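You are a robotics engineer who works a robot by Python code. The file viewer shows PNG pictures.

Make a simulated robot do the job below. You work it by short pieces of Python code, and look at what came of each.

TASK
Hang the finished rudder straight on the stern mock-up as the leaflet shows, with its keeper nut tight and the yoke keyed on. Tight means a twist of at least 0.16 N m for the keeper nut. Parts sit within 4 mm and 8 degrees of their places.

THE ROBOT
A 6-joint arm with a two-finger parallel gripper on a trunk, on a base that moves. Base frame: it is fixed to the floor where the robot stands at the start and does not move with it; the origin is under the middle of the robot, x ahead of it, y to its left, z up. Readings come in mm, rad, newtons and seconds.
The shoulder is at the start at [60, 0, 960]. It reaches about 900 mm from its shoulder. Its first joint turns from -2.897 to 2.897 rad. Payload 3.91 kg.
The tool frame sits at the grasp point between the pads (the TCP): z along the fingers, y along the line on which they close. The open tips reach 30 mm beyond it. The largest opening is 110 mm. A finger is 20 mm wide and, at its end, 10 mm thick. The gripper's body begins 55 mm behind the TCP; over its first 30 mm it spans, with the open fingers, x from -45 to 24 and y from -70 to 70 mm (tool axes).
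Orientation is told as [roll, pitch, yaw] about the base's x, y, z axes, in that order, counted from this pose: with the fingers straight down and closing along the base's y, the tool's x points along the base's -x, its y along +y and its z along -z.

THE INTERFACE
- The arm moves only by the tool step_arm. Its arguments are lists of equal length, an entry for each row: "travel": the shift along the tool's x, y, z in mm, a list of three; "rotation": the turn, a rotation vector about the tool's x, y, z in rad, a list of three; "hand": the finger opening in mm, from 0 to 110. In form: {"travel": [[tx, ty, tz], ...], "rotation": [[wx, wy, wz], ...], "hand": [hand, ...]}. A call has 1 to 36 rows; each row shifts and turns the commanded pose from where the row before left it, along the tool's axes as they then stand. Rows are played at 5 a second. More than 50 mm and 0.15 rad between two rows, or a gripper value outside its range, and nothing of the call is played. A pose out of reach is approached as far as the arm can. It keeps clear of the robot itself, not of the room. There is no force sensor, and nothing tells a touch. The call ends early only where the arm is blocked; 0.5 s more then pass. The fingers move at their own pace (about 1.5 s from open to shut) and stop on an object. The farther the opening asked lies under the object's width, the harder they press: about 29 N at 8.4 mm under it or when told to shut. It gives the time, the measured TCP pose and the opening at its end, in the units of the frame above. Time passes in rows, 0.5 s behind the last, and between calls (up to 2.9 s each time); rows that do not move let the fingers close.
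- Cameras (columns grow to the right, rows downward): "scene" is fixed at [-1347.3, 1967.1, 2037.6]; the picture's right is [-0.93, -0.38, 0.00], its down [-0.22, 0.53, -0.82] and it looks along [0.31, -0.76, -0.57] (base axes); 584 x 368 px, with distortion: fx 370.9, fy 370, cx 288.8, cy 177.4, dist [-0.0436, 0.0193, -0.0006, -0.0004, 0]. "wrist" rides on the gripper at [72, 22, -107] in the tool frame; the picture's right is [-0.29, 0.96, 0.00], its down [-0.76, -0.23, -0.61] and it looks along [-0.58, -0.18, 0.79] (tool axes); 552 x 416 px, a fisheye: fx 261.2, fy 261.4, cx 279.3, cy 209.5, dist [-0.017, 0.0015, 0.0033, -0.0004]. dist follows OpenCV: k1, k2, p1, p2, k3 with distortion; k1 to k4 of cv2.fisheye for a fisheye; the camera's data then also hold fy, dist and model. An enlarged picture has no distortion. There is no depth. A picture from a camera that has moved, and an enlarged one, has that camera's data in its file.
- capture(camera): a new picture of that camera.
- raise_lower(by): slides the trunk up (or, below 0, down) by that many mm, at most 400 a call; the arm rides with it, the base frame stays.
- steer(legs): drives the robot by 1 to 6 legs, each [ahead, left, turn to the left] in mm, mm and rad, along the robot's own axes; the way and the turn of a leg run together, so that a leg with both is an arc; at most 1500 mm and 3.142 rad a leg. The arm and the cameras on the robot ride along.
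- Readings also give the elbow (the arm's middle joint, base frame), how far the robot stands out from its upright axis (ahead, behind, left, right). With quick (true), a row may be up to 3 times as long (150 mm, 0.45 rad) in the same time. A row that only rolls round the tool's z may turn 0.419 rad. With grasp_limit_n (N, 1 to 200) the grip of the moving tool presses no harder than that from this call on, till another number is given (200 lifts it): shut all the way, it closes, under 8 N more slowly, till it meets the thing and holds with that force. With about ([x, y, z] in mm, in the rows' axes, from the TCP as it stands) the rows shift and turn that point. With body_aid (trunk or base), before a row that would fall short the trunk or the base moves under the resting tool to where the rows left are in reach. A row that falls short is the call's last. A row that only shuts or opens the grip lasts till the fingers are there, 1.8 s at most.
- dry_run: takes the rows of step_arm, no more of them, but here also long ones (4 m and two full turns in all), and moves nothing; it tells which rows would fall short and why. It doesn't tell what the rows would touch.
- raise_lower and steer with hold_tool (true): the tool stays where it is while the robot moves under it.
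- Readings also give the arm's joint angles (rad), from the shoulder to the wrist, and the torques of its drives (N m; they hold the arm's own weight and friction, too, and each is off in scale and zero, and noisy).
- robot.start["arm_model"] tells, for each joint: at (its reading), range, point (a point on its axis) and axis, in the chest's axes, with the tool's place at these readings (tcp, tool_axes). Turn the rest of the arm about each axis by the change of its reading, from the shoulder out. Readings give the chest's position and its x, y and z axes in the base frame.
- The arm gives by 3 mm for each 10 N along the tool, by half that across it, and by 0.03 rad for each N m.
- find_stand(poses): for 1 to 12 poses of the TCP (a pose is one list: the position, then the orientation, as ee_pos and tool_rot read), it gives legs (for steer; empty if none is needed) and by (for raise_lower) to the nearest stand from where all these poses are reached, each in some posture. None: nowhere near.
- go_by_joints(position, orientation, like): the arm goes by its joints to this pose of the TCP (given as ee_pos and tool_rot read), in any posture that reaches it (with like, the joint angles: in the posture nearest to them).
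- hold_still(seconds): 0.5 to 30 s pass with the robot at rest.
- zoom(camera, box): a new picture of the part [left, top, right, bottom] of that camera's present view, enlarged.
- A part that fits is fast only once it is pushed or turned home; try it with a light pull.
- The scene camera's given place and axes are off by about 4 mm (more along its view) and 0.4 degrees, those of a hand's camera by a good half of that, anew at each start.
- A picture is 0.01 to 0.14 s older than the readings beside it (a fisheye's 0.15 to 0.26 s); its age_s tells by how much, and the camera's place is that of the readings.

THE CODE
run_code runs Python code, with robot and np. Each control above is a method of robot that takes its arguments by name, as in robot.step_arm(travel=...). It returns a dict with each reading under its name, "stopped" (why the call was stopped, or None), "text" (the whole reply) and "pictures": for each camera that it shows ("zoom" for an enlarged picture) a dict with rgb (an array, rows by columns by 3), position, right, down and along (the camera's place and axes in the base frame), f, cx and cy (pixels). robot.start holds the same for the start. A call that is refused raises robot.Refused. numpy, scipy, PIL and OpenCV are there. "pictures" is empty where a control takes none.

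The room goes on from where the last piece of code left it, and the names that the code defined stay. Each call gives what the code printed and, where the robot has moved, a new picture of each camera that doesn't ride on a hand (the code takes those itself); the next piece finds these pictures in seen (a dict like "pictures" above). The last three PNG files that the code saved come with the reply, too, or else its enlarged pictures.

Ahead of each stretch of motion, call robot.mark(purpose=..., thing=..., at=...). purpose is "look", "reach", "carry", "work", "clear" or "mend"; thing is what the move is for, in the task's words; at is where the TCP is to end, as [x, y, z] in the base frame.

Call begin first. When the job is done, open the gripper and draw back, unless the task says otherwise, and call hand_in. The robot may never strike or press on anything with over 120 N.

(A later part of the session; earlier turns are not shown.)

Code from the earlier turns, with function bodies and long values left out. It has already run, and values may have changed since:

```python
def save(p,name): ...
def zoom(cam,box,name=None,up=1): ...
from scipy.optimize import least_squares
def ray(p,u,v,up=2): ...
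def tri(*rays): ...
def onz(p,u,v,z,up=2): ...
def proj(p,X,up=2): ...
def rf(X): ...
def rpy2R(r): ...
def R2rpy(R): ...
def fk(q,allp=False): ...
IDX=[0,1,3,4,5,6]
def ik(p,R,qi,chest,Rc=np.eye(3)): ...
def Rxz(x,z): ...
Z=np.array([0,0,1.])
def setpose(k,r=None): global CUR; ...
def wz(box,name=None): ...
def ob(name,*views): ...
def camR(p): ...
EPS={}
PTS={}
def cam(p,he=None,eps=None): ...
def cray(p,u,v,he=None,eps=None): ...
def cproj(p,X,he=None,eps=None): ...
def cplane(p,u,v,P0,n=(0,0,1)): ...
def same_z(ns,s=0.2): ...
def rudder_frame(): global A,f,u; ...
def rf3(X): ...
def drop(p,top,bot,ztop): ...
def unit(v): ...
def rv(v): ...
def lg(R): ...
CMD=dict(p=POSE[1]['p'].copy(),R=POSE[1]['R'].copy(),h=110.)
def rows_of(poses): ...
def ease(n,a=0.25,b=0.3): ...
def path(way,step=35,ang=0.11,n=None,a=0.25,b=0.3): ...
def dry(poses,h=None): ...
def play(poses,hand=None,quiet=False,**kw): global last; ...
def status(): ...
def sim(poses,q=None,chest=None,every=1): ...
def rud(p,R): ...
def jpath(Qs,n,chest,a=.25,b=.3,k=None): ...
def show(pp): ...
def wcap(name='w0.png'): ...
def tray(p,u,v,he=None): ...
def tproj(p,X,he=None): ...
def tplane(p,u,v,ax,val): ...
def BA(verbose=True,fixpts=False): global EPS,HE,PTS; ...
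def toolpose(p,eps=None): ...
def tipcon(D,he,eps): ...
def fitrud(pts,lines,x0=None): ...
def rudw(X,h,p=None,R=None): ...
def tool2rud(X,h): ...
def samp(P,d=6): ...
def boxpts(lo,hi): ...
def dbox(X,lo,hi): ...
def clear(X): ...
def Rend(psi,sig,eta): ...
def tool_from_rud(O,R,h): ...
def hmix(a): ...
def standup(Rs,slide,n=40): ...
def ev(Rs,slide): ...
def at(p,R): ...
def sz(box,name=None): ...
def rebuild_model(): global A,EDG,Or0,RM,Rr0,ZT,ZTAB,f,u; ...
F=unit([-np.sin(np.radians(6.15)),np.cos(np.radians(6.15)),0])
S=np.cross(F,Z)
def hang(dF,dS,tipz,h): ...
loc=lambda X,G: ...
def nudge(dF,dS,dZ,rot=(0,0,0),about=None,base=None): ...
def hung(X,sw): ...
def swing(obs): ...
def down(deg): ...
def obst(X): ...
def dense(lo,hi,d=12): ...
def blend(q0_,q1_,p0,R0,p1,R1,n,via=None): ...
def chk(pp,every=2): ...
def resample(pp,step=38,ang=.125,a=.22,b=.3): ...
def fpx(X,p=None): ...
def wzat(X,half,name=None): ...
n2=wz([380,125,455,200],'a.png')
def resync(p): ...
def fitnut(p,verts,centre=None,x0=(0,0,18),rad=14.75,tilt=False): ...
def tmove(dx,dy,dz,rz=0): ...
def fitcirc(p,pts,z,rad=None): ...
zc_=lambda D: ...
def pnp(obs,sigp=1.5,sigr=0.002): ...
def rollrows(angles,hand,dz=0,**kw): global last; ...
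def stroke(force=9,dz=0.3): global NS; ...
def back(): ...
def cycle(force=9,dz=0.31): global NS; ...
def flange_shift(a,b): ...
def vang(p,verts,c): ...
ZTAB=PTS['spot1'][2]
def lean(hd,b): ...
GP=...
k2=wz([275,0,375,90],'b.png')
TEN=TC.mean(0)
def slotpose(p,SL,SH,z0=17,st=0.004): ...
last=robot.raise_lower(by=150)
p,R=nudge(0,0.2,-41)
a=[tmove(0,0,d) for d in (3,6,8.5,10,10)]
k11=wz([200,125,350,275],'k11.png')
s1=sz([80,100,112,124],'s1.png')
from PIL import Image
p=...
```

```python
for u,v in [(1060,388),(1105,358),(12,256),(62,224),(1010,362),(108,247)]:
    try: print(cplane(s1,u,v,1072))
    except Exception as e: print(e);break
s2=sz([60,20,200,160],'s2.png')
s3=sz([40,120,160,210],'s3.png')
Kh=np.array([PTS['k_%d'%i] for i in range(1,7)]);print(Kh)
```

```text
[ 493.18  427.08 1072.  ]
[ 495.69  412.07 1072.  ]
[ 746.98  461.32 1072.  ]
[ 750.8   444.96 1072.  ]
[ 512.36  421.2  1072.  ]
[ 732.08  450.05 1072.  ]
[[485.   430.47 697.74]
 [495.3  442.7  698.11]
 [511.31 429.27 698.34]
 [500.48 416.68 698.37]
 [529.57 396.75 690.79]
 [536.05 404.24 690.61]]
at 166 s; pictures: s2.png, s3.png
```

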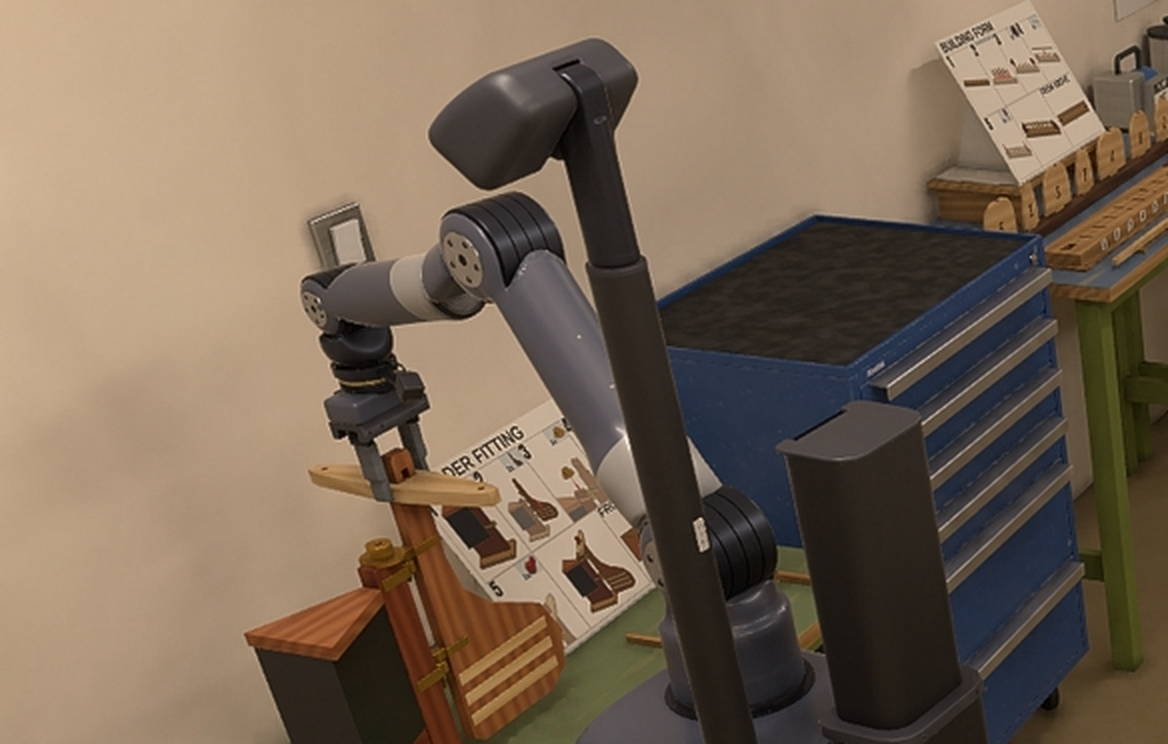

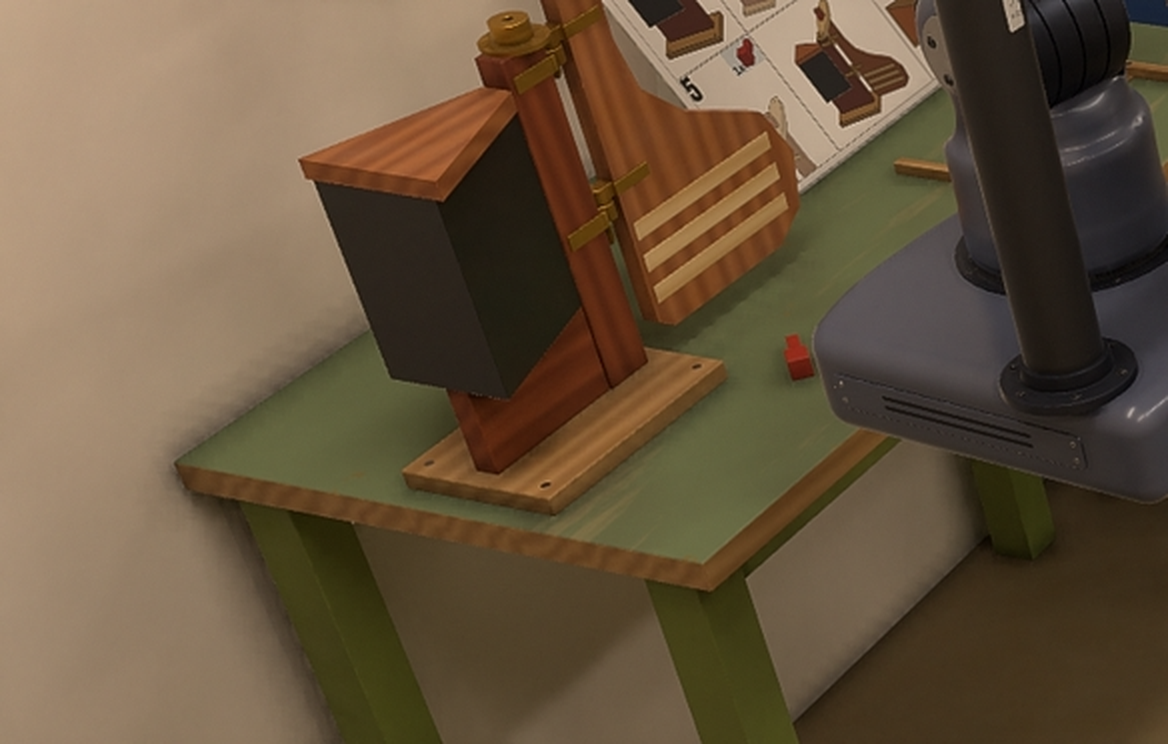

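```python
kd=unit(((Kh[2]+Kh[3])/2-(Kh[0]+Kh[1])/2)*[1,1,0]); kd2=unit(((Kh[4]+Kh[5])/2-(Kh[0]+Kh[1])/2)*[1,1,0])
print(np.degrees(np.arctan2(kd[1],kd[0])),np.degrees(np.arctan2(kd2[1],kd2[0])))
KF=(Kh[2]+Kh[3])/2;KF[2]=ZTAB   # bottom of the head's front face
hk=np.degrees(np.arctan2(kd2[1],kd2[0]))
for b in (25,-25):
    print(b,lean(hk+180,b)[:,2])
def obst2(X):
    Y=(X-TEN)@np.c_[F,S,Z]
    d=[dbox(Y,[-29,-60,-52],[29,60,-34]),dbox(Y,[-20,-100,-52],[20,100,-34]),dbox(Y,[-12,-130,-52],[12,130,-34])]
    return min(d)
def armpts(q,chest):
    a,b,pts=fk(q,True);P=np.array(pts)+chest
    return P
def armclear(q,chest):
    P=armpts(q,chest);o=[]
    for (i,j,r) in ((1,3,58),(3,3,75),(3,4,55),(4,5,48),(5,6,50)):
        X=np.linspace(P[i],P[j],15);o.append(min(obst2(X),obst(X))-r)
    return np.round(o)
def keygrip(front,hd,b,low=2.0,back=2.0):
    R=lean(hd+180,b);d=np.array([np.cos(np.radians(hd)),np.sin(np.radians(hd)),0]);bb=np.radians(abs(b))
    return front-d*(30*np.sin(bb)+10*np.cos(bb)+back)+Z*(30*np.cos(bb)+10*np.sin(bb)+low),R
sg=1 if lean(hk+180,25)[:,2]@kd2>0 else -1
ch=np.array(last['chest position']);qn=np.array(last['joint angles'])
for b in (0,15,25):
  for dz in (0,-100,-150,-200):
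    c=ch+[0,0,dz]
    p,R=keygrip(KF,hk,sg*b);q,e=ik(p,R,np.array([0,0.8,0,1.6,0.2,0.7,0.3]),c)
    p2,R2=keygrip(TEN-S*7.7-Z*34.4,7.0,sg*b);q2,e2=ik(p2,R2,qn,c)
    print(b,dz,q[IDX],round(e,1),armclear(q,c),'|',q2[IDX],round(e2,1),armclear(q2,c))
```

```text
-40.84387112075083 -40.227994311735074
25 [ 0.32 -0.27 -0.91]
-25 [-0.32  0.27 -0.91]
0 0 [ 0.19  1.27  1.56 -0.    0.31  0.51] 0.0 [128. 111.  33. -12.  61.] | [ 0.15  0.65  1.16 -0.    1.33 -0.27] 0.0 [305. 329. 257. 155.  83.]
0 -100 [ 0.19  1.    1.68 -0.    0.46  0.51] 0.0 [138. 121.  52.   8.  61.] | [ 0.15  0.59  0.94 -0.    1.6  -0.27] 0.0 [266. 267. 204. 155.  83.]
0 -150 [ 0.19  0.87  1.71 -0.    0.56  0.51] 0.0 [148. 131.  66.  20.  61.] | [ 0.15  0.6   0.79 -0.    1.75 -0.27] 0.0 [240. 231. 172. 153.  83.]
0 -200 [ 0.19  0.75  1.72 -0.    0.68  0.51] 0.0 [162. 145.  84.  34.  61.] | [ 0.15  0.63  0.59 -0.    1.92 -0.27] 0.0 [205. 188. 135. 137.  83.]
15 0 [ 0.11  1.27  1.72  1.17 -0.16 -0.59] 0.0 [132. 115.  52.  25.  76.] | [ 0.18  0.51  1.4   0.09  0.99 -0.35] 0.0 [328. 375. 293. 161.  89.]
15 -100 [ 0.11  0.97  1.85 -0.97  0.18  1.54] 0.0 [151. 134.  77.  45.  76.] | [ 0.18  0.43  1.2   0.08  1.26 -0.32] 0.0 [303. 323. 247. 161.  89.]
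15 -150 [ 0.11  0.83  1.88 -0.6   0.26  1.16] 0.0 [166. 149.  95.  57.  76.] | [ 0.18  0.42  1.07  0.08  1.41 -0.31] 0.0 [289. 293. 220. 161.  89.]
15 -200 [ 0.11  0.68  1.89 -0.41  0.37  0.96] 0.0 [186. 169. 117.  70.  76.] | [ 0.18  0.43  0.9   0.08  1.56 -0.3 ] 0.0 [269. 260. 191. 161.  89.]
25 0 [ 0.05  1.3   1.79  0.73 -0.4  -0.08] 0.0 [125. 108.  60.  51.  86.] | [ 0.21  0.43  1.55  0.2   0.76 -0.45] 0.0 [336. 398. 311. 166.  94.]
25 -100 [ 0.05  0.99  1.94  1.08 -0.3  -0.46] 0.0 [147. 130.  87.  70.  86.] | [ 0.21  0.34  1.36  0.16  1.04 -0.39] 0.0 [319. 353. 270. 166.  94.]
25 -150 [ 0.05  0.84  1.98  1.48 -0.26 -0.87] 0.0 [166. 149. 107.  84.  86.] | [ 0.21  0.32  1.23  0.15  1.18 -0.36] 0.0 [311. 327. 247. 166.  94.]
25 -200 [ 0.05  0.68  1.99 -1.17  0.29  1.76] 0.0 [190. 173. 132.  99.  86.] | [ 0.21  0.32  1.08  0.14  1.33 -0.34] 0.0 [299. 299. 222. 165.  94.]
at 166 s; pictures: none, as the robot has not moved
```

```python
LB=15*sg
pK,RK=keygrip(KF,hk,LB);print(pK)
def check(pp,q,c,every=1,p0=None):
    pr=p0 or (CMD['p'],CMD['R']);mx=[0,0]
    for i,(p,R) in enumerate(pp):
        mx=np.maximum(mx,[np.linalg.norm(p-pr[0]),np.linalg.norm(lg(pr[1].T@R))]);pr=(p,R)
        q,e=ik(p,R,q,c);G_=GP@R.T+p
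        if i%every==0 or i==len(pp)-1: print(p.round(),q[IDX].round(2),round(e,1),'arm',armclear(q,c),'hand',round(obst(G_)),round(obst2(G_)),'low',round(G_[:,2].min()))
    print('max',mx);return q
p0,R0=CMD['p'].copy(),CMD['R'].copy()
wayA=[(p0+Z*25,R0),(p0+Z*50-S*40,lean(185,sg*2)),(np.array([500,432,1140.]),lean(168,sg*8)),(np.array([425,452,1120.]),lean(150,sg*12))]
ppA=path(wayA,step=36)
q=check(ppA,qn,ch)
for dz in (50,100,150,200):
    check([(ppA[-1][0]-Z*dz,ppA[-1][1])],q,ch-Z*dz)
print(cplane(s3,708,565,ZTAB),cplane(s3,890,432,ZTAB))
```

```text
[491.06 435.52 712.76]
[ 622.  435. 1092.] [ 0.14  0.71  1.09 -0.    1.34 -0.25] 0.0 arm [292. 308. 238. 142.  70.] hand 0 0 low 1062
[ 622.  435. 1110.] [ 0.14  0.7   1.06 -0.    1.38 -0.25] 0.0 arm [295. 313. 246. 160.  88.] hand 0 7 low 1080
[ 598.  432. 1130.] [ 0.15  0.6   1.15  0.01  1.36 -0.25] 0.0 arm [313. 344. 274. 181. 109.] hand 3 28 low 1100
[ 566.  431. 1137.] [ 0.17  0.5   1.29  0.01  1.3  -0.2 ] 0.0 arm [329. 377. 302. 193. 123.] hand 31 34 low 1106
[ 537.  431. 1139.] [ 0.18  0.41  1.42  0.01  1.23 -0.11] 0.0 arm [339. 406. 326. 206. 137.] hand 55 36 low 1108
[ 510.  432. 1140.] [ 0.18  0.32  1.54 -0.    1.16 -0.01] 0.0 arm [346. 433. 349. 220. 151.] hand 78 36 low 1109
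[ 483.  434. 1139.] [ 0.18  0.24  1.64 -0.02  1.11  0.1 ] 0.0 arm [349. 456. 369. 224. 152.] hand 100 38 low 1108
[ 458.  440. 1133.] [ 0.17  0.16  1.74 -0.05  1.06  0.23] 0.0 arm [350. 475. 387. 223. 152.] hand 121 41 low 1102
[ 439.  446. 1126.] [ 0.14  0.11  1.82 -0.07  1.02  0.35] 0.0 arm [350. 488. 399. 223. 152.] hand 137 46 low 1095
[ 429.  451. 1122.] [ 0.13  0.09  1.86 -0.09  1.    0.42] 0.0 arm [350. 496. 405. 223. 153.] hand 142 52 low 1090
[ 425.  452. 1120.] [ 0.12  0.08  1.88 -0.1   0.99  0.45] 0.0 arm [350. 498. 407. 223. 154.] hand 144 55 low 1089
max [32.36  0.11]
[ 425.  452. 1070.] [ 0.12  0.08  1.88 -0.1   0.99  0.45] 0.0 arm [348. 464. 373. 179. 111.] hand 125 52 low 1039
max [198.58   0.67]
[ 425.  452. 1020.] [ 0.12  0.08  1.88 -0.1   0.99  0.45] 0.0 arm [349. 433. 341. 137.  75.] hand 122 36 low 989
max [208.31   0.67]
[425. 452. 970.] [ 0.12  0.08  1.88 -0.1   0.99  0.45] 0.0 arm [349. 405. 314. 100.  50.] hand 103 38 low 939
max [228.8    0.67]
[425. 452. 920.] [ 0.12  0.08  1.88 -0.1   0.99  0.45] 0.0 arm [349. 380. 292.  72.  46.] hand 88 49 low 889
max [257.51   0.67]
[368.3  670.67 679.19] [367.89 471.91 679.19]
at 166 s; pictures: none, as the robot has not moved
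```

```python
wayA=[(p0+Z*28,R0),(p0+Z*52-S*35,lean(185,sg*2)),(np.array([500,432,1140.]),lean(168,sg*8)),(np.array([418,452,1120.]),lean(150,sg*12))]
robot.mark(purpose='clear',thing='yoke',at=[418,452,1120])
play([(p0+Z*2.5,R0),(p0+Z*3,R0),(p0+Z*3,R0)],hand=[72,72,72],quiet=True);print(last['grip_width'])
ppA=path(wayA,step=38)
H=[72]*4+[42]*(len(ppA)-4)
print([(p.round(),h) for (p,R),h in zip(ppA,H)][:6])
if last['grip_width']>66:
    play(ppA,hand=H)
s1=sz([80,100,112,124],'s1.png')
```

```text
72.7
[(array([ 622.,  435., 1095.]), 72), (array([ 622.,  435., 1113.]), 72), (array([ 596.,  432., 1135.]), 72), (array([ 565.,  432., 1138.]), 72), (array([ 536.,  432., 1139.]), 42), (array([ 507.,  432., 1140.]), 42)]
t 170.5 stopped None pos [ 419.5  450.7 1120.1] err [ 1.5 -1.3  0.1] rot err mrad [ 0.57 -0.97  1.81] grip 42.2
   q [ 0.12  0.06  0.    1.9  -0.09  0.99  0.44] tau [ 0.55 -6.77 -0.08 -7.05 -0.1  -0.16  0.04] chest [32.3, 509.9, 1109.5]
at 171 s; pictures: scene, s1.png
```

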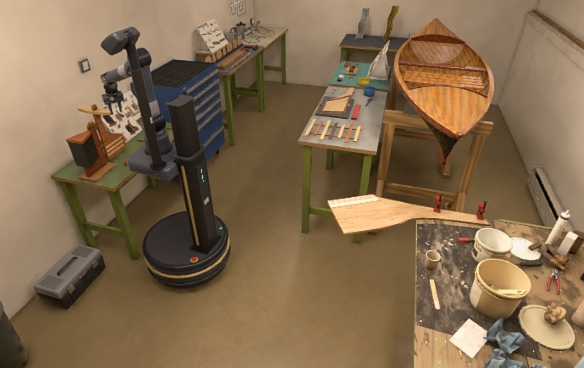

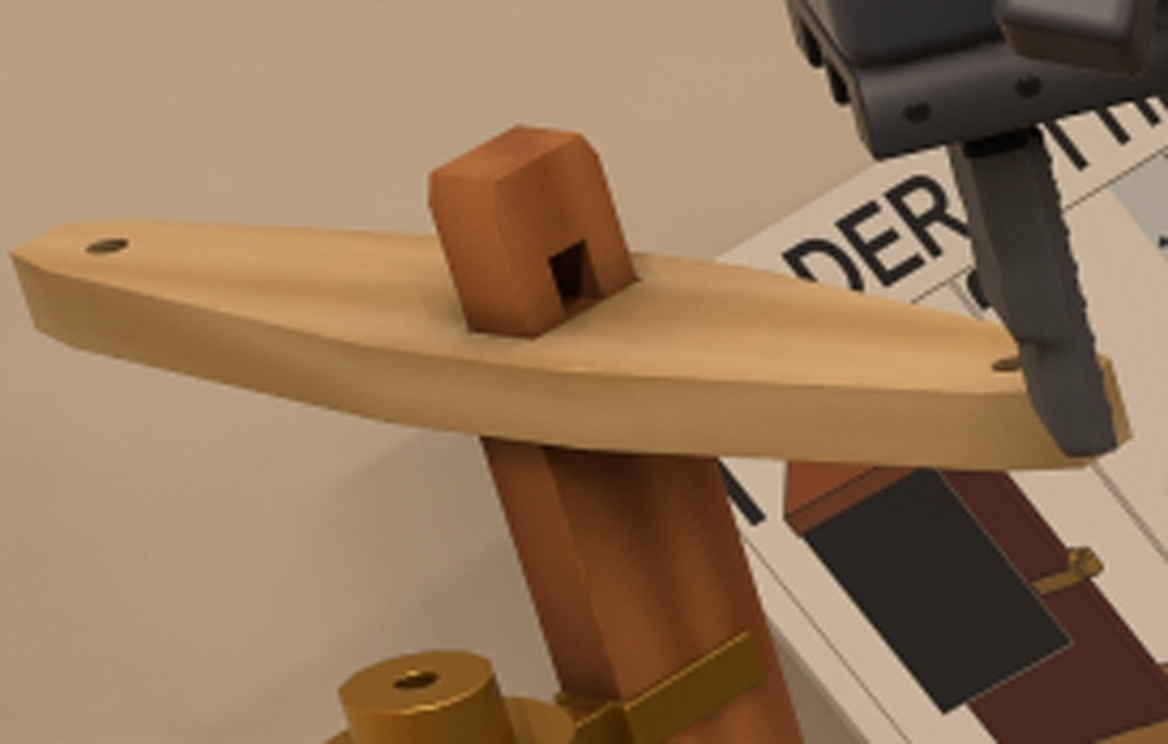

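```python
robot.mark(purpose='reach',thing='red key',at=pK.round().tolist())
z0=last['chest position'][2]
last=robot.raise_lower(by=-200)
CMD['p']=CMD['p']+Z*(-200);status()
ch=np.array(last['chest position']);qn=np.array(last['joint angles'])
pH=pK-RK[:,2]*38
ppB=path([(np.array([435,455,835.]),lean(144,sg*14)),(pH,RK)],step=36)
q=check(ppB+[(pK,RK)],qn,ch)
dry(ppB+[(pK,RK)])
```

```text
t 173.5 stopped None pos [418.  451.4 919.6] err [ 0.  -0.6 -0.4] rot err mrad [ 0.57 -0.97  1.81] grip 42.2
   q [ 0.12  0.07  0.    1.9  -0.09  0.98  0.44] tau [ 1.02 -6.4   0.15 -6.7  -0.05 -0.27  0.02] chest [31.7, 509.1, 912.4]
[419. 453. 912.] [ 0.12  0.08  1.92 -0.11  0.95  0.47] 0.0 arm [349. 382. 295.  76.  53.] hand 93 57 low 880
[422. 454. 888.] [ 0.1   0.12  1.96 -0.13  0.87  0.53] 0.0 arm [342. 367. 282.  69.  56.] hand 89 63 low 856
[429. 455. 857.] [ 0.09  0.2   1.99 -0.17  0.75  0.62] 0.0 arm [327. 341. 261.  64.  59.] hand 83 67 low 825
[438. 455. 827.] [ 0.08  0.29  2.   -0.21  0.65  0.71] 0.0 arm [308. 312. 236.  62.  60.] hand 75 68 low 795
[450. 452. 798.] [ 0.08  0.39  1.99 -0.26  0.56  0.79] 0.0 arm [283. 277. 207.  63.  61.] hand 65 64 low 767
[467. 447. 771.] [ 0.08  0.49  1.96 -0.31  0.5   0.85] 0.0 arm [252. 240. 174.  66.  66.] hand 57 61 low 740
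[479. 443. 755.] [ 0.09  0.56  1.93 -0.34  0.46  0.89] 0.0 arm [231. 217. 153.  65.  72.] hand 53 65 low 723
[484. 442. 749.] [ 0.09  0.58  1.91 -0.35  0.46  0.91] 0.0 arm [224. 209. 146.  64.  75.] hand 50 67 low 718
[491. 436. 713.] [ 0.11  0.69  1.89 -0.42  0.37  0.97] 0.0 arm [185. 168. 116.  70.  76.] hand 44 97 low 681
max [38.    0.04]
every row is in reach
at 173 s; pictures: scene
```

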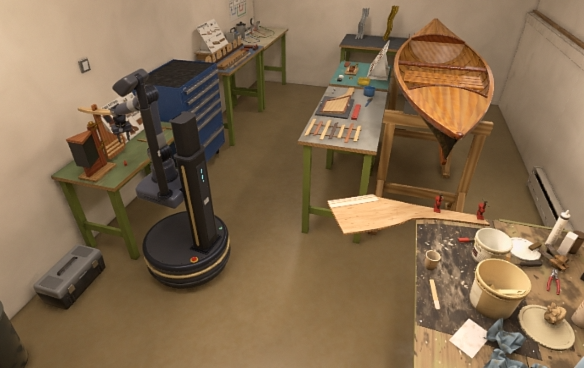

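```python
play(ppB+[ppB[-1]],hand=38)
setpose(38);w=wcap();k12=wzat(KF+Z*8+kd2*8,50,'k12.png');s3=sz([100,138,146,172],'s3.png')
for X in Kh: print(cproj(k12,X))
```

```text
t 175.4 stopped None pos [485.1 442.8 750.6] err [1.54 0.93 1.14] rot err mrad [3.28 0.89 1.63] grip 38.3
   q [ 0.09  0.58  0.    1.91 -0.33  0.46  0.89] tau [  1.12 -14.01  -0.09  -4.17  -0.03  -0.23  -0.04] chest [32.1, 509.1, 912.4]
[[303.65 441.71]]
[[549.5  375.94]]
[[631.94 615.18]]
[[396.78 676.1 ]]
[[568.06 897.55]]
[[688.46 867.05]]
at 175 s; pictures: scene, w0.png, k12.png, s3.png
```

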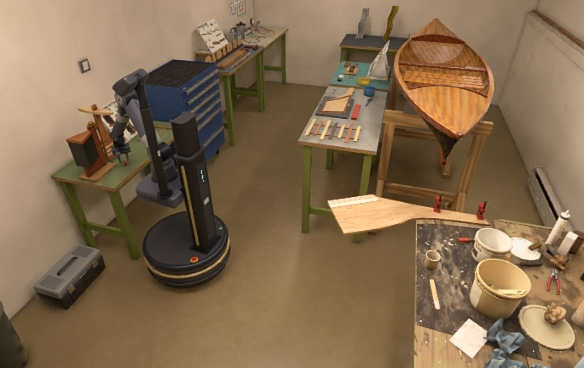

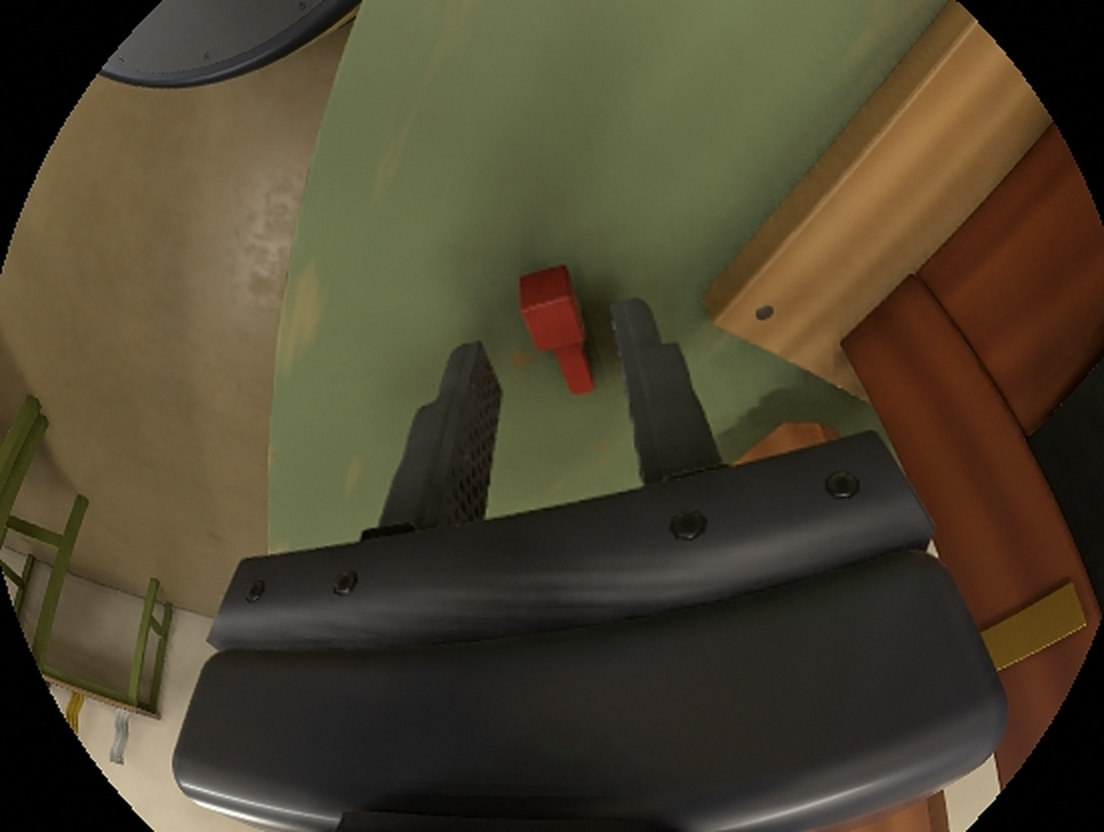

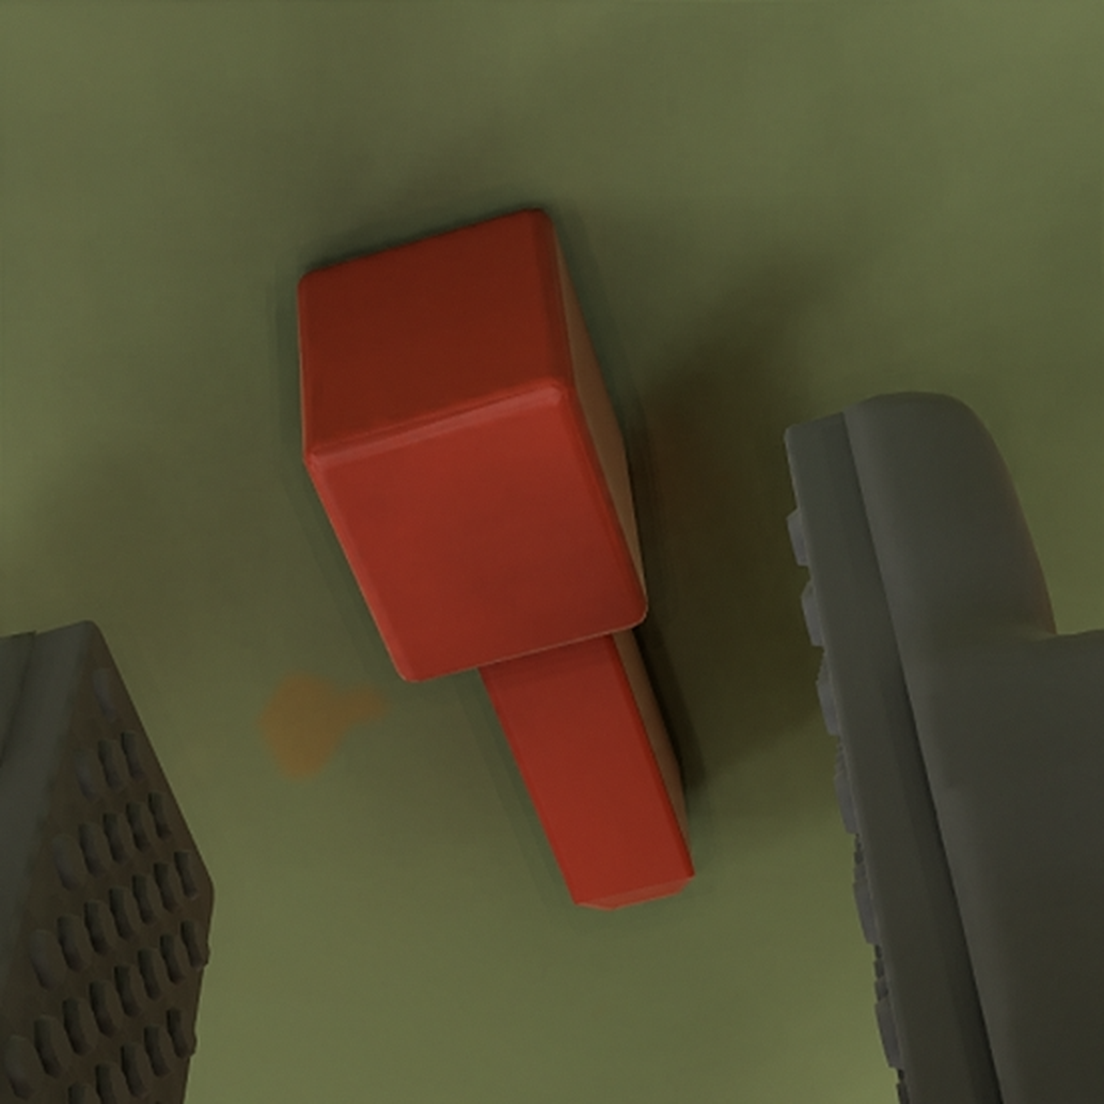

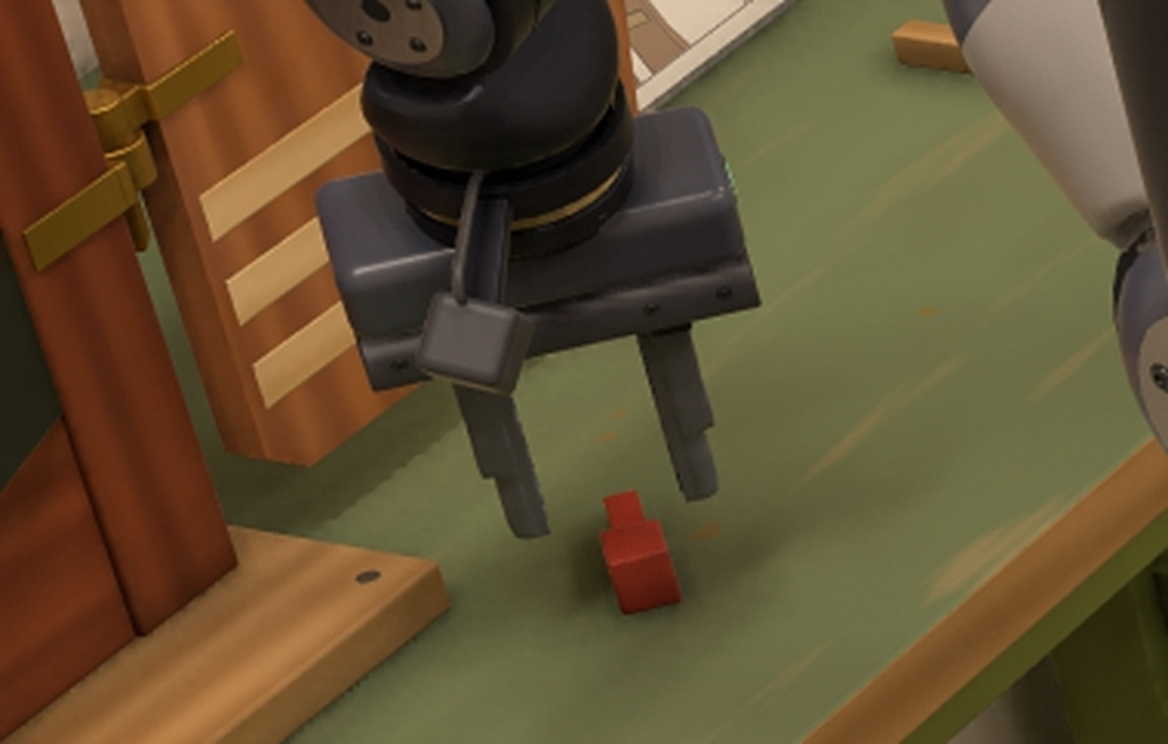

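```python
k13=wzat(PTS['screw1'],30,'k13.png');print(cproj(k13,PTS['screw1']))
def KM(x):
    # x: px,py,hd, Lh,Wh,Hh, Ls,Ws,Hs0,Hs1, Lc
    px,py,hd,Lh,Wh,Hh,Ls,Ws,Hs0,Hs1,zt=x
    M=dict(rtR=[-Lh,-Wh/2,Hh],rtL=[-Lh,Wh/2,Hh],ftL=[0,Wh/2,Hh],ftR=[0,-Wh/2,Hh],rbR=[-Lh,-Wh/2,0],rbL=[-Lh,Wh/2,0],fbR=[0,-Wh/2,0],stR=[Ls,-Ws/2,Hs1],stL=[Ls,Ws/2,Hs1],sbR=[Ls,-Ws/2,0],s0R=[0,-Ws/2,Hs0],s0L=[0,Ws/2,Hs0])
    R=rv(Z*hd);return {k:R@np.array(v,float)+[px,py,zt] for k,v in M.items()}
ko=[('rtR',k12,309,459),('rtL',k12,565,385),('ftL',k12,648,619),('ftR',k12,405,684),('rbR',k12,297,276),('rbL',k12,547,205),('stR',k12,575,903),('stL',k12,694,874),
    ('rtR',n2,783,322),('rtL',n2,893,459),('ftL',n2,635,654),('ftR',n2,525,527),('rbR',n2,652,239),('fbR',n2,412,440),('stR',n2,141,808),('stL',n2,204,868),('sbR',n2,91,743),
    ('rtL',k2,903,167),('ftL',k2,660,589),('ftR',k2,450,458),('fbR',k2,392,367),('stR',k2,216,960),('stL',k2,322,1013),('sbR',k2,197,893)]
def res(x):
    M=KM(x[:11]);o=[]
    for n,p,a,b in ko:
        eps={38:x[11:17]} if p is k12 else None
        o.append(cproj(p,M[n],None,eps)[0]-[a,b])
    return np.r_[np.concatenate(o)/2,x[11:14]/1.5,x[14:17]/0.002,(x[10]-ZTAB)/0.5,(x[8]-12)/3]
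s=least_squares(res,np.r_[KF[:2],np.radians(hk),21,16,19,35,10,12,11.5,ZTAB,np.zeros(6)],x_scale=[1,1,.01]+[1]*11+[.002]*3,loss='soft_l1')
print(s.x.round(2),np.degrees(s.x[2]));print((s.fun[:len(ko)*2]*2).round())
kx=s.x[:11];EPS[38]=s.x[11:17];tp,tR=toolpose(k12);print(tp,CMD['p'],lg(tR@CMD['R'].T)*1000)
M=KM(kx)
print('n2 s0R',cproj(n2,M['s0R']),'k2',cproj(k2,M['s0R']),cproj(k2,M['s0L']))
for h in (11,12,13,14):
    y=kx.copy();y[8]=h;M_=KM(y);print(h,cproj(n2,M_['s0R']),cproj(k2,M_['s0R']))
```

```text
[[471.52 647.72]]
[506.75 423.16  -0.7   21.49  17.23  18.65  35.1    9.99  12.    11.38 679.21  -1.63   1.95   1.6   -0.    -0.     0.  ] -40.32192378482766
[ -2.  -4.   3.  -2.  -1.   3.   3.   0.   1.   0.  -5.   1.  -0.   1.   1.   0.   1.   3.   3.   4.   0.   5.  -5.   7.  -1.   2.  -0.   0.  -5.
   5.  -1.   6.  -1.   6.  -1.   0.  -1.  -7.  -3. -15.   0.  -8.   1.  -6.   1.  -8.   3.  -4.]
[484.13 444.26 750.96] [483.56 441.87 749.46] [ 3.94 -2.55  5.84]
n2 s0R [[503.92 525.59]] k2 [[471.74 441.25]] [[591.63 520.3 ]]
11 [[497.98 520.41]] [[468.57 436.54]]
12 [[503.92 525.59]] [[471.74 441.25]]
13 [[509.9  530.82]] [[474.94 446.01]]
14 [[515.93 536.09]] [[478.18 450.82]]
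at 175 s; pictures: k13.png
```

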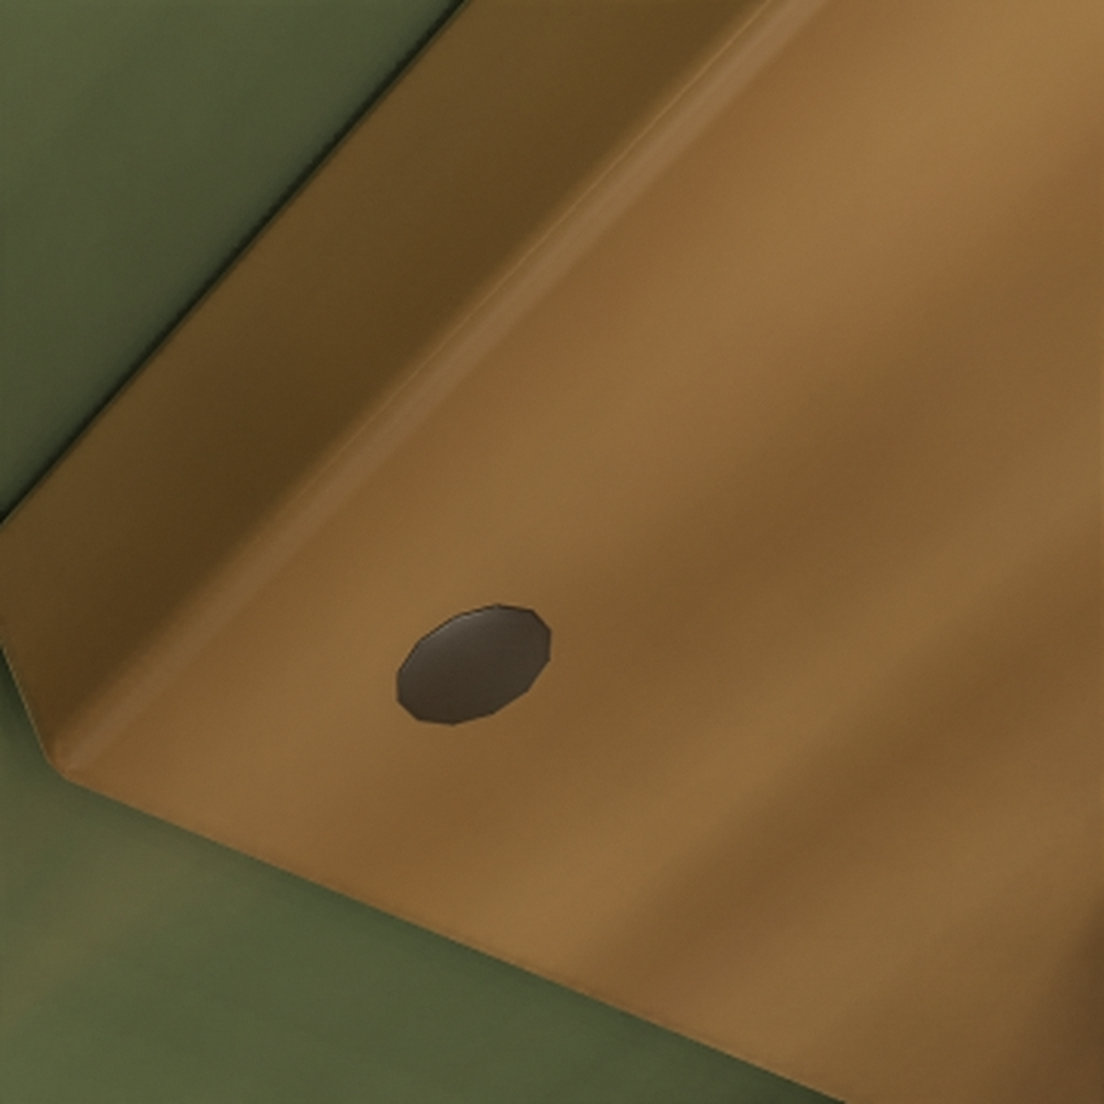

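```python
KF=np.array([kx[0],kx[1],ZTAB]);hk=np.degrees(kx[2])
pK,RK=keygrip(KF,hk,LB,low=2.3,back=2.0)
resync(k12)
pp=path([(pK,RK)],n=5)
play(pp+[pp[-1]],hand=[34,30,27,26,26,26])
setpose(39);w=wcap();k14=wzat(KF+Z*8+kd2*8,60,'k14.png');s3=sz([104,146,128,164],'s3.png')
for n in M: print(n,cproj(k14,M[n]))
```

```text
resync [0.57 2.39 1.49] [ 3.94 -2.55  5.84]
t 177.1 stopped None pos [492.5 433.2 712.1] err [ 0.56 -2.53 -0.96] rot err mrad [ 4.67  1.01 -2.48] grip 26.3
   q [ 0.11  0.7   0.    1.89 -0.41  0.37  0.95] tau [  1.02 -14.88   0.07  -3.73  -0.14  -0.17   0.04] chest [32.2, 509.1, 912.4]
rtR [[282.16 465.79]]
rtL [[556.88 393.23]]
ftL [[635.43 615.79]]
ftR [[388.39 676.26]]
rbR [[273.82 263.15]]
rbL [[526.69 192.12]]
fbR [[373.47 479.01]]
stR [[555.01 853.28]]
stL [[674.82 826.03]]
sbR [[541.03 742.79]]
s0R [[432.59 590.15]]
s0L [[571.9 555.2]]
at 177 s; pictures: scene, w0.png, k14.png, s3.png
```

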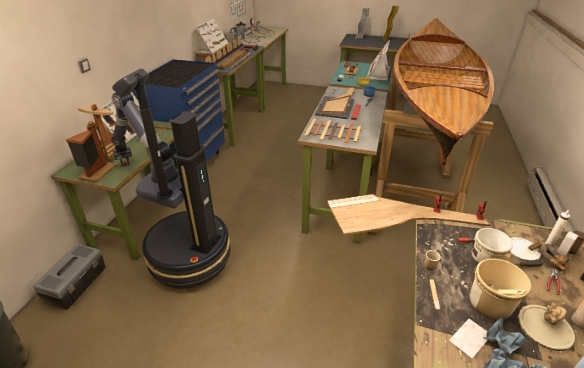

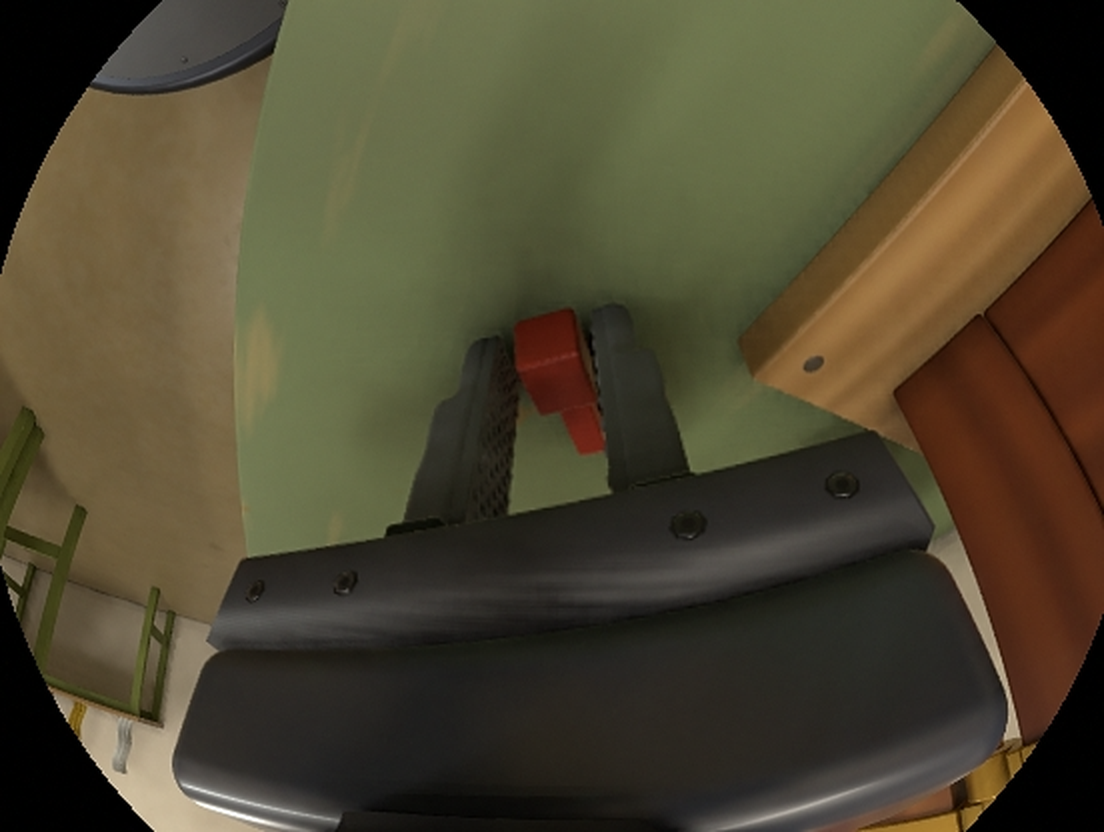

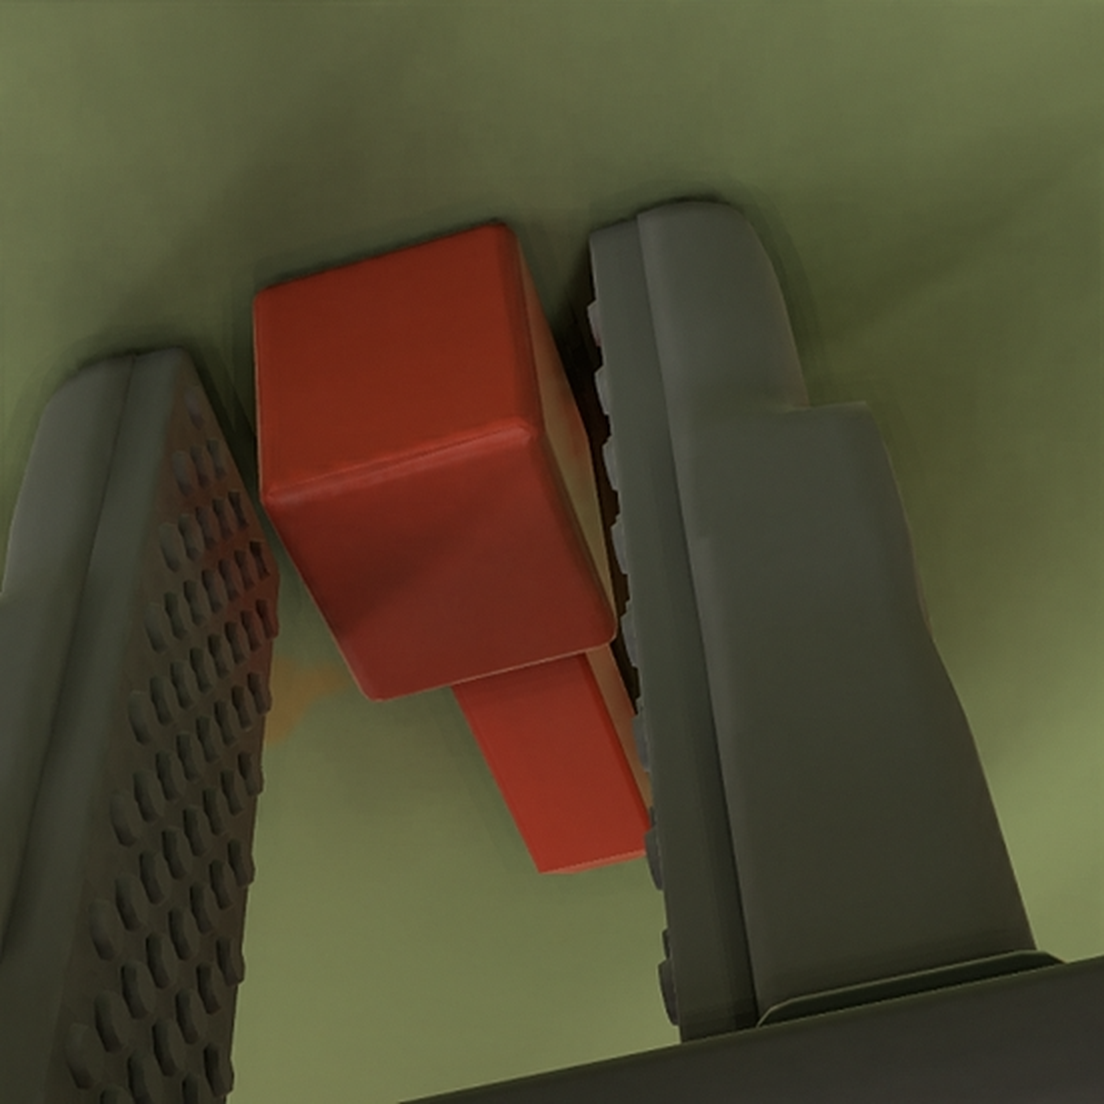

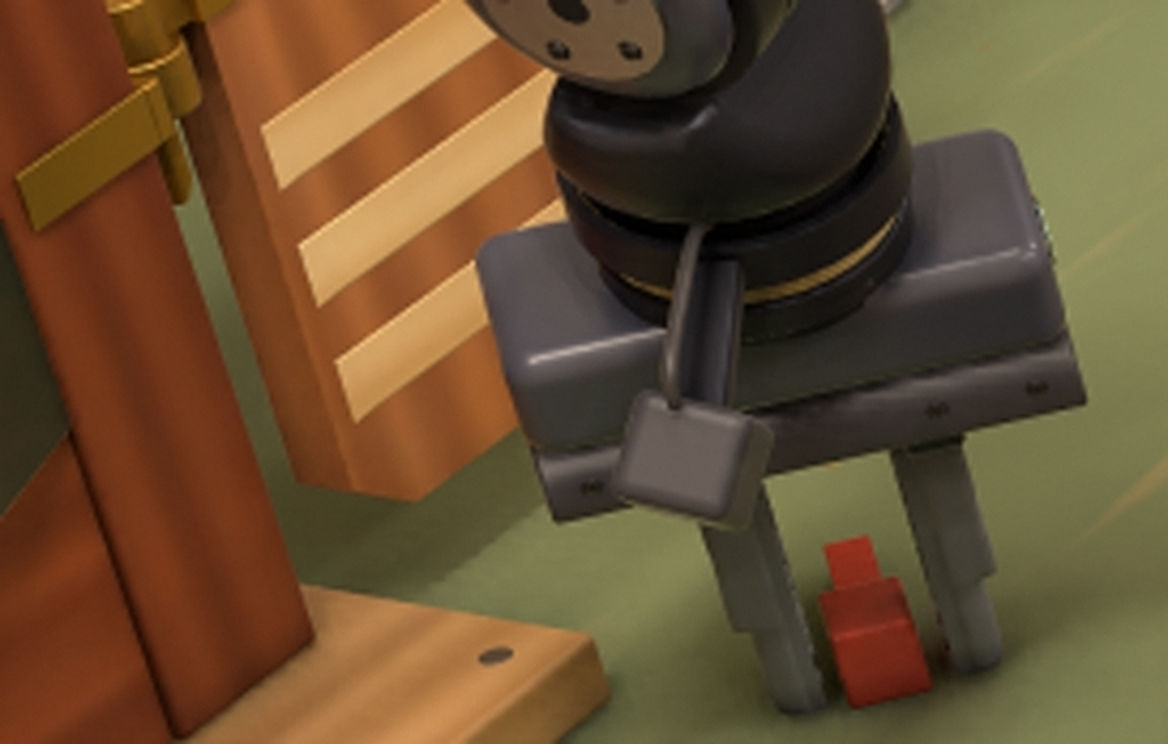

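```python
KL=KM(np.r_[0,0,0,kx[3:8],11.4,11.4,0])
def keypose(p,obs,x0=None,sp=3,sr=0.03,verbose=True):
    # key frame in tool frame
    R0_=RK.T@rv(Z*np.radians(hk));t0=RK.T@(KF-pK)
    if x0 is not None: t0,R0_=x0
    def res(x):
        R=R0_@rv(x[3:]);return np.r_[np.concatenate([(tproj(p,(R@KL[n]+t0+x[:3])[None])[0]-[a,b])/2 for n,a,b in obs]),x[:3]/sp,x[3:]/sr]
    s=least_squares(res,np.zeros(6),x_scale=[1,1,1,.01,.01,.01])
    if verbose: print('key d',s.x[:3],np.degrees(s.x[3:]),'res',(2*s.fun[:-6]).round())
    return t0+s.x[:3],R0_@rv(s.x[3:])
ob14=[('rtR',262,497),('rtL',533,422),('ftL',618,641),('ftR',372,702),('rbR',252,293),('rbL',506,219),('stR',539,872)]
kt,kR=keypose(k14,ob14);print(kt)
kt,kR=keypose(k14,ob14,sr=0.003);print(kt)
tp,tR=pnp([(M[n],k14,a,b) for n,a,b in ob14]);print(tp-CMD['p'])
```

```text
key d [ 0.48  0.22 -2.02] [-0.49 -0.    0.24] res [ 0. -0.  2.  1. -1. -1. -1.  0.  1. -1. -2.  1.  1.  0.]
[-9.51  0.22 35.72]
key d [ 0.51  0.29 -2.07] [-0.15  0.    0.16] res [-0. -1.  2.  2. -2.  0. -2. -0.  2. -2. -0.  1.  1.  0.]
[-9.48  0.29 35.67]
pnp eps [ 0.31  1.95 -0.96] [ 0.52 -2.32 -2.02] res [-0.5 -1.5  1.6  1.1 -2.1  0.2 -1.8 -0.3  2.2 -1.9 -0.3  1.1  1.   1.2]
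[ 0.57 -0.88 -1.74]
at 177 s; pictures: none, as the robot has not moved
```

```python
resync(k14)
kdv=np.array([np.cos(np.radians(hk)),np.sin(np.radians(hk)),0])
a=(CMD['p']+Z*1.3-kdv*0.6,CMD['R'])
play([a]*6,hand=[21,20,13,13,13,13],grasp_limit_n=8)
play([a]*3,hand=6,grasp_limit_n=24)
setpose(40);k15=wzat(KF+Z*8+kd2*8,60,'k15.png')
```

```text
resync [ 0.57 -0.88 -1.74] [ 4.07  0.43 -3.07]
t 178.7 stopped None pos [490.7 434.2 712.4] err [-1.35 -1.04 -0.22] rot err mrad [-1.52  1.08  1.08] grip 17.6
   q [ 0.11  0.69  0.    1.89 -0.41  0.37  0.96] tau [  0.94 -14.19  -0.08  -2.92  -0.05   0.06   0.02] chest [32.2, 509.1, 912.4]
t 179.7 stopped None pos [490.7 434.3 712.4] err [-1.35 -0.94 -0.22] rot err mrad [-1.52  1.08  1.08] grip 17.0
   q [ 0.11  0.69  0.    1.89 -0.41  0.37  0.96] tau [  1.05 -14.88   0.04  -3.57   0.    -0.15  -0.04] chest [32.2, 509.1, 912.4]
at 180 s; pictures: scene, k15.png
```

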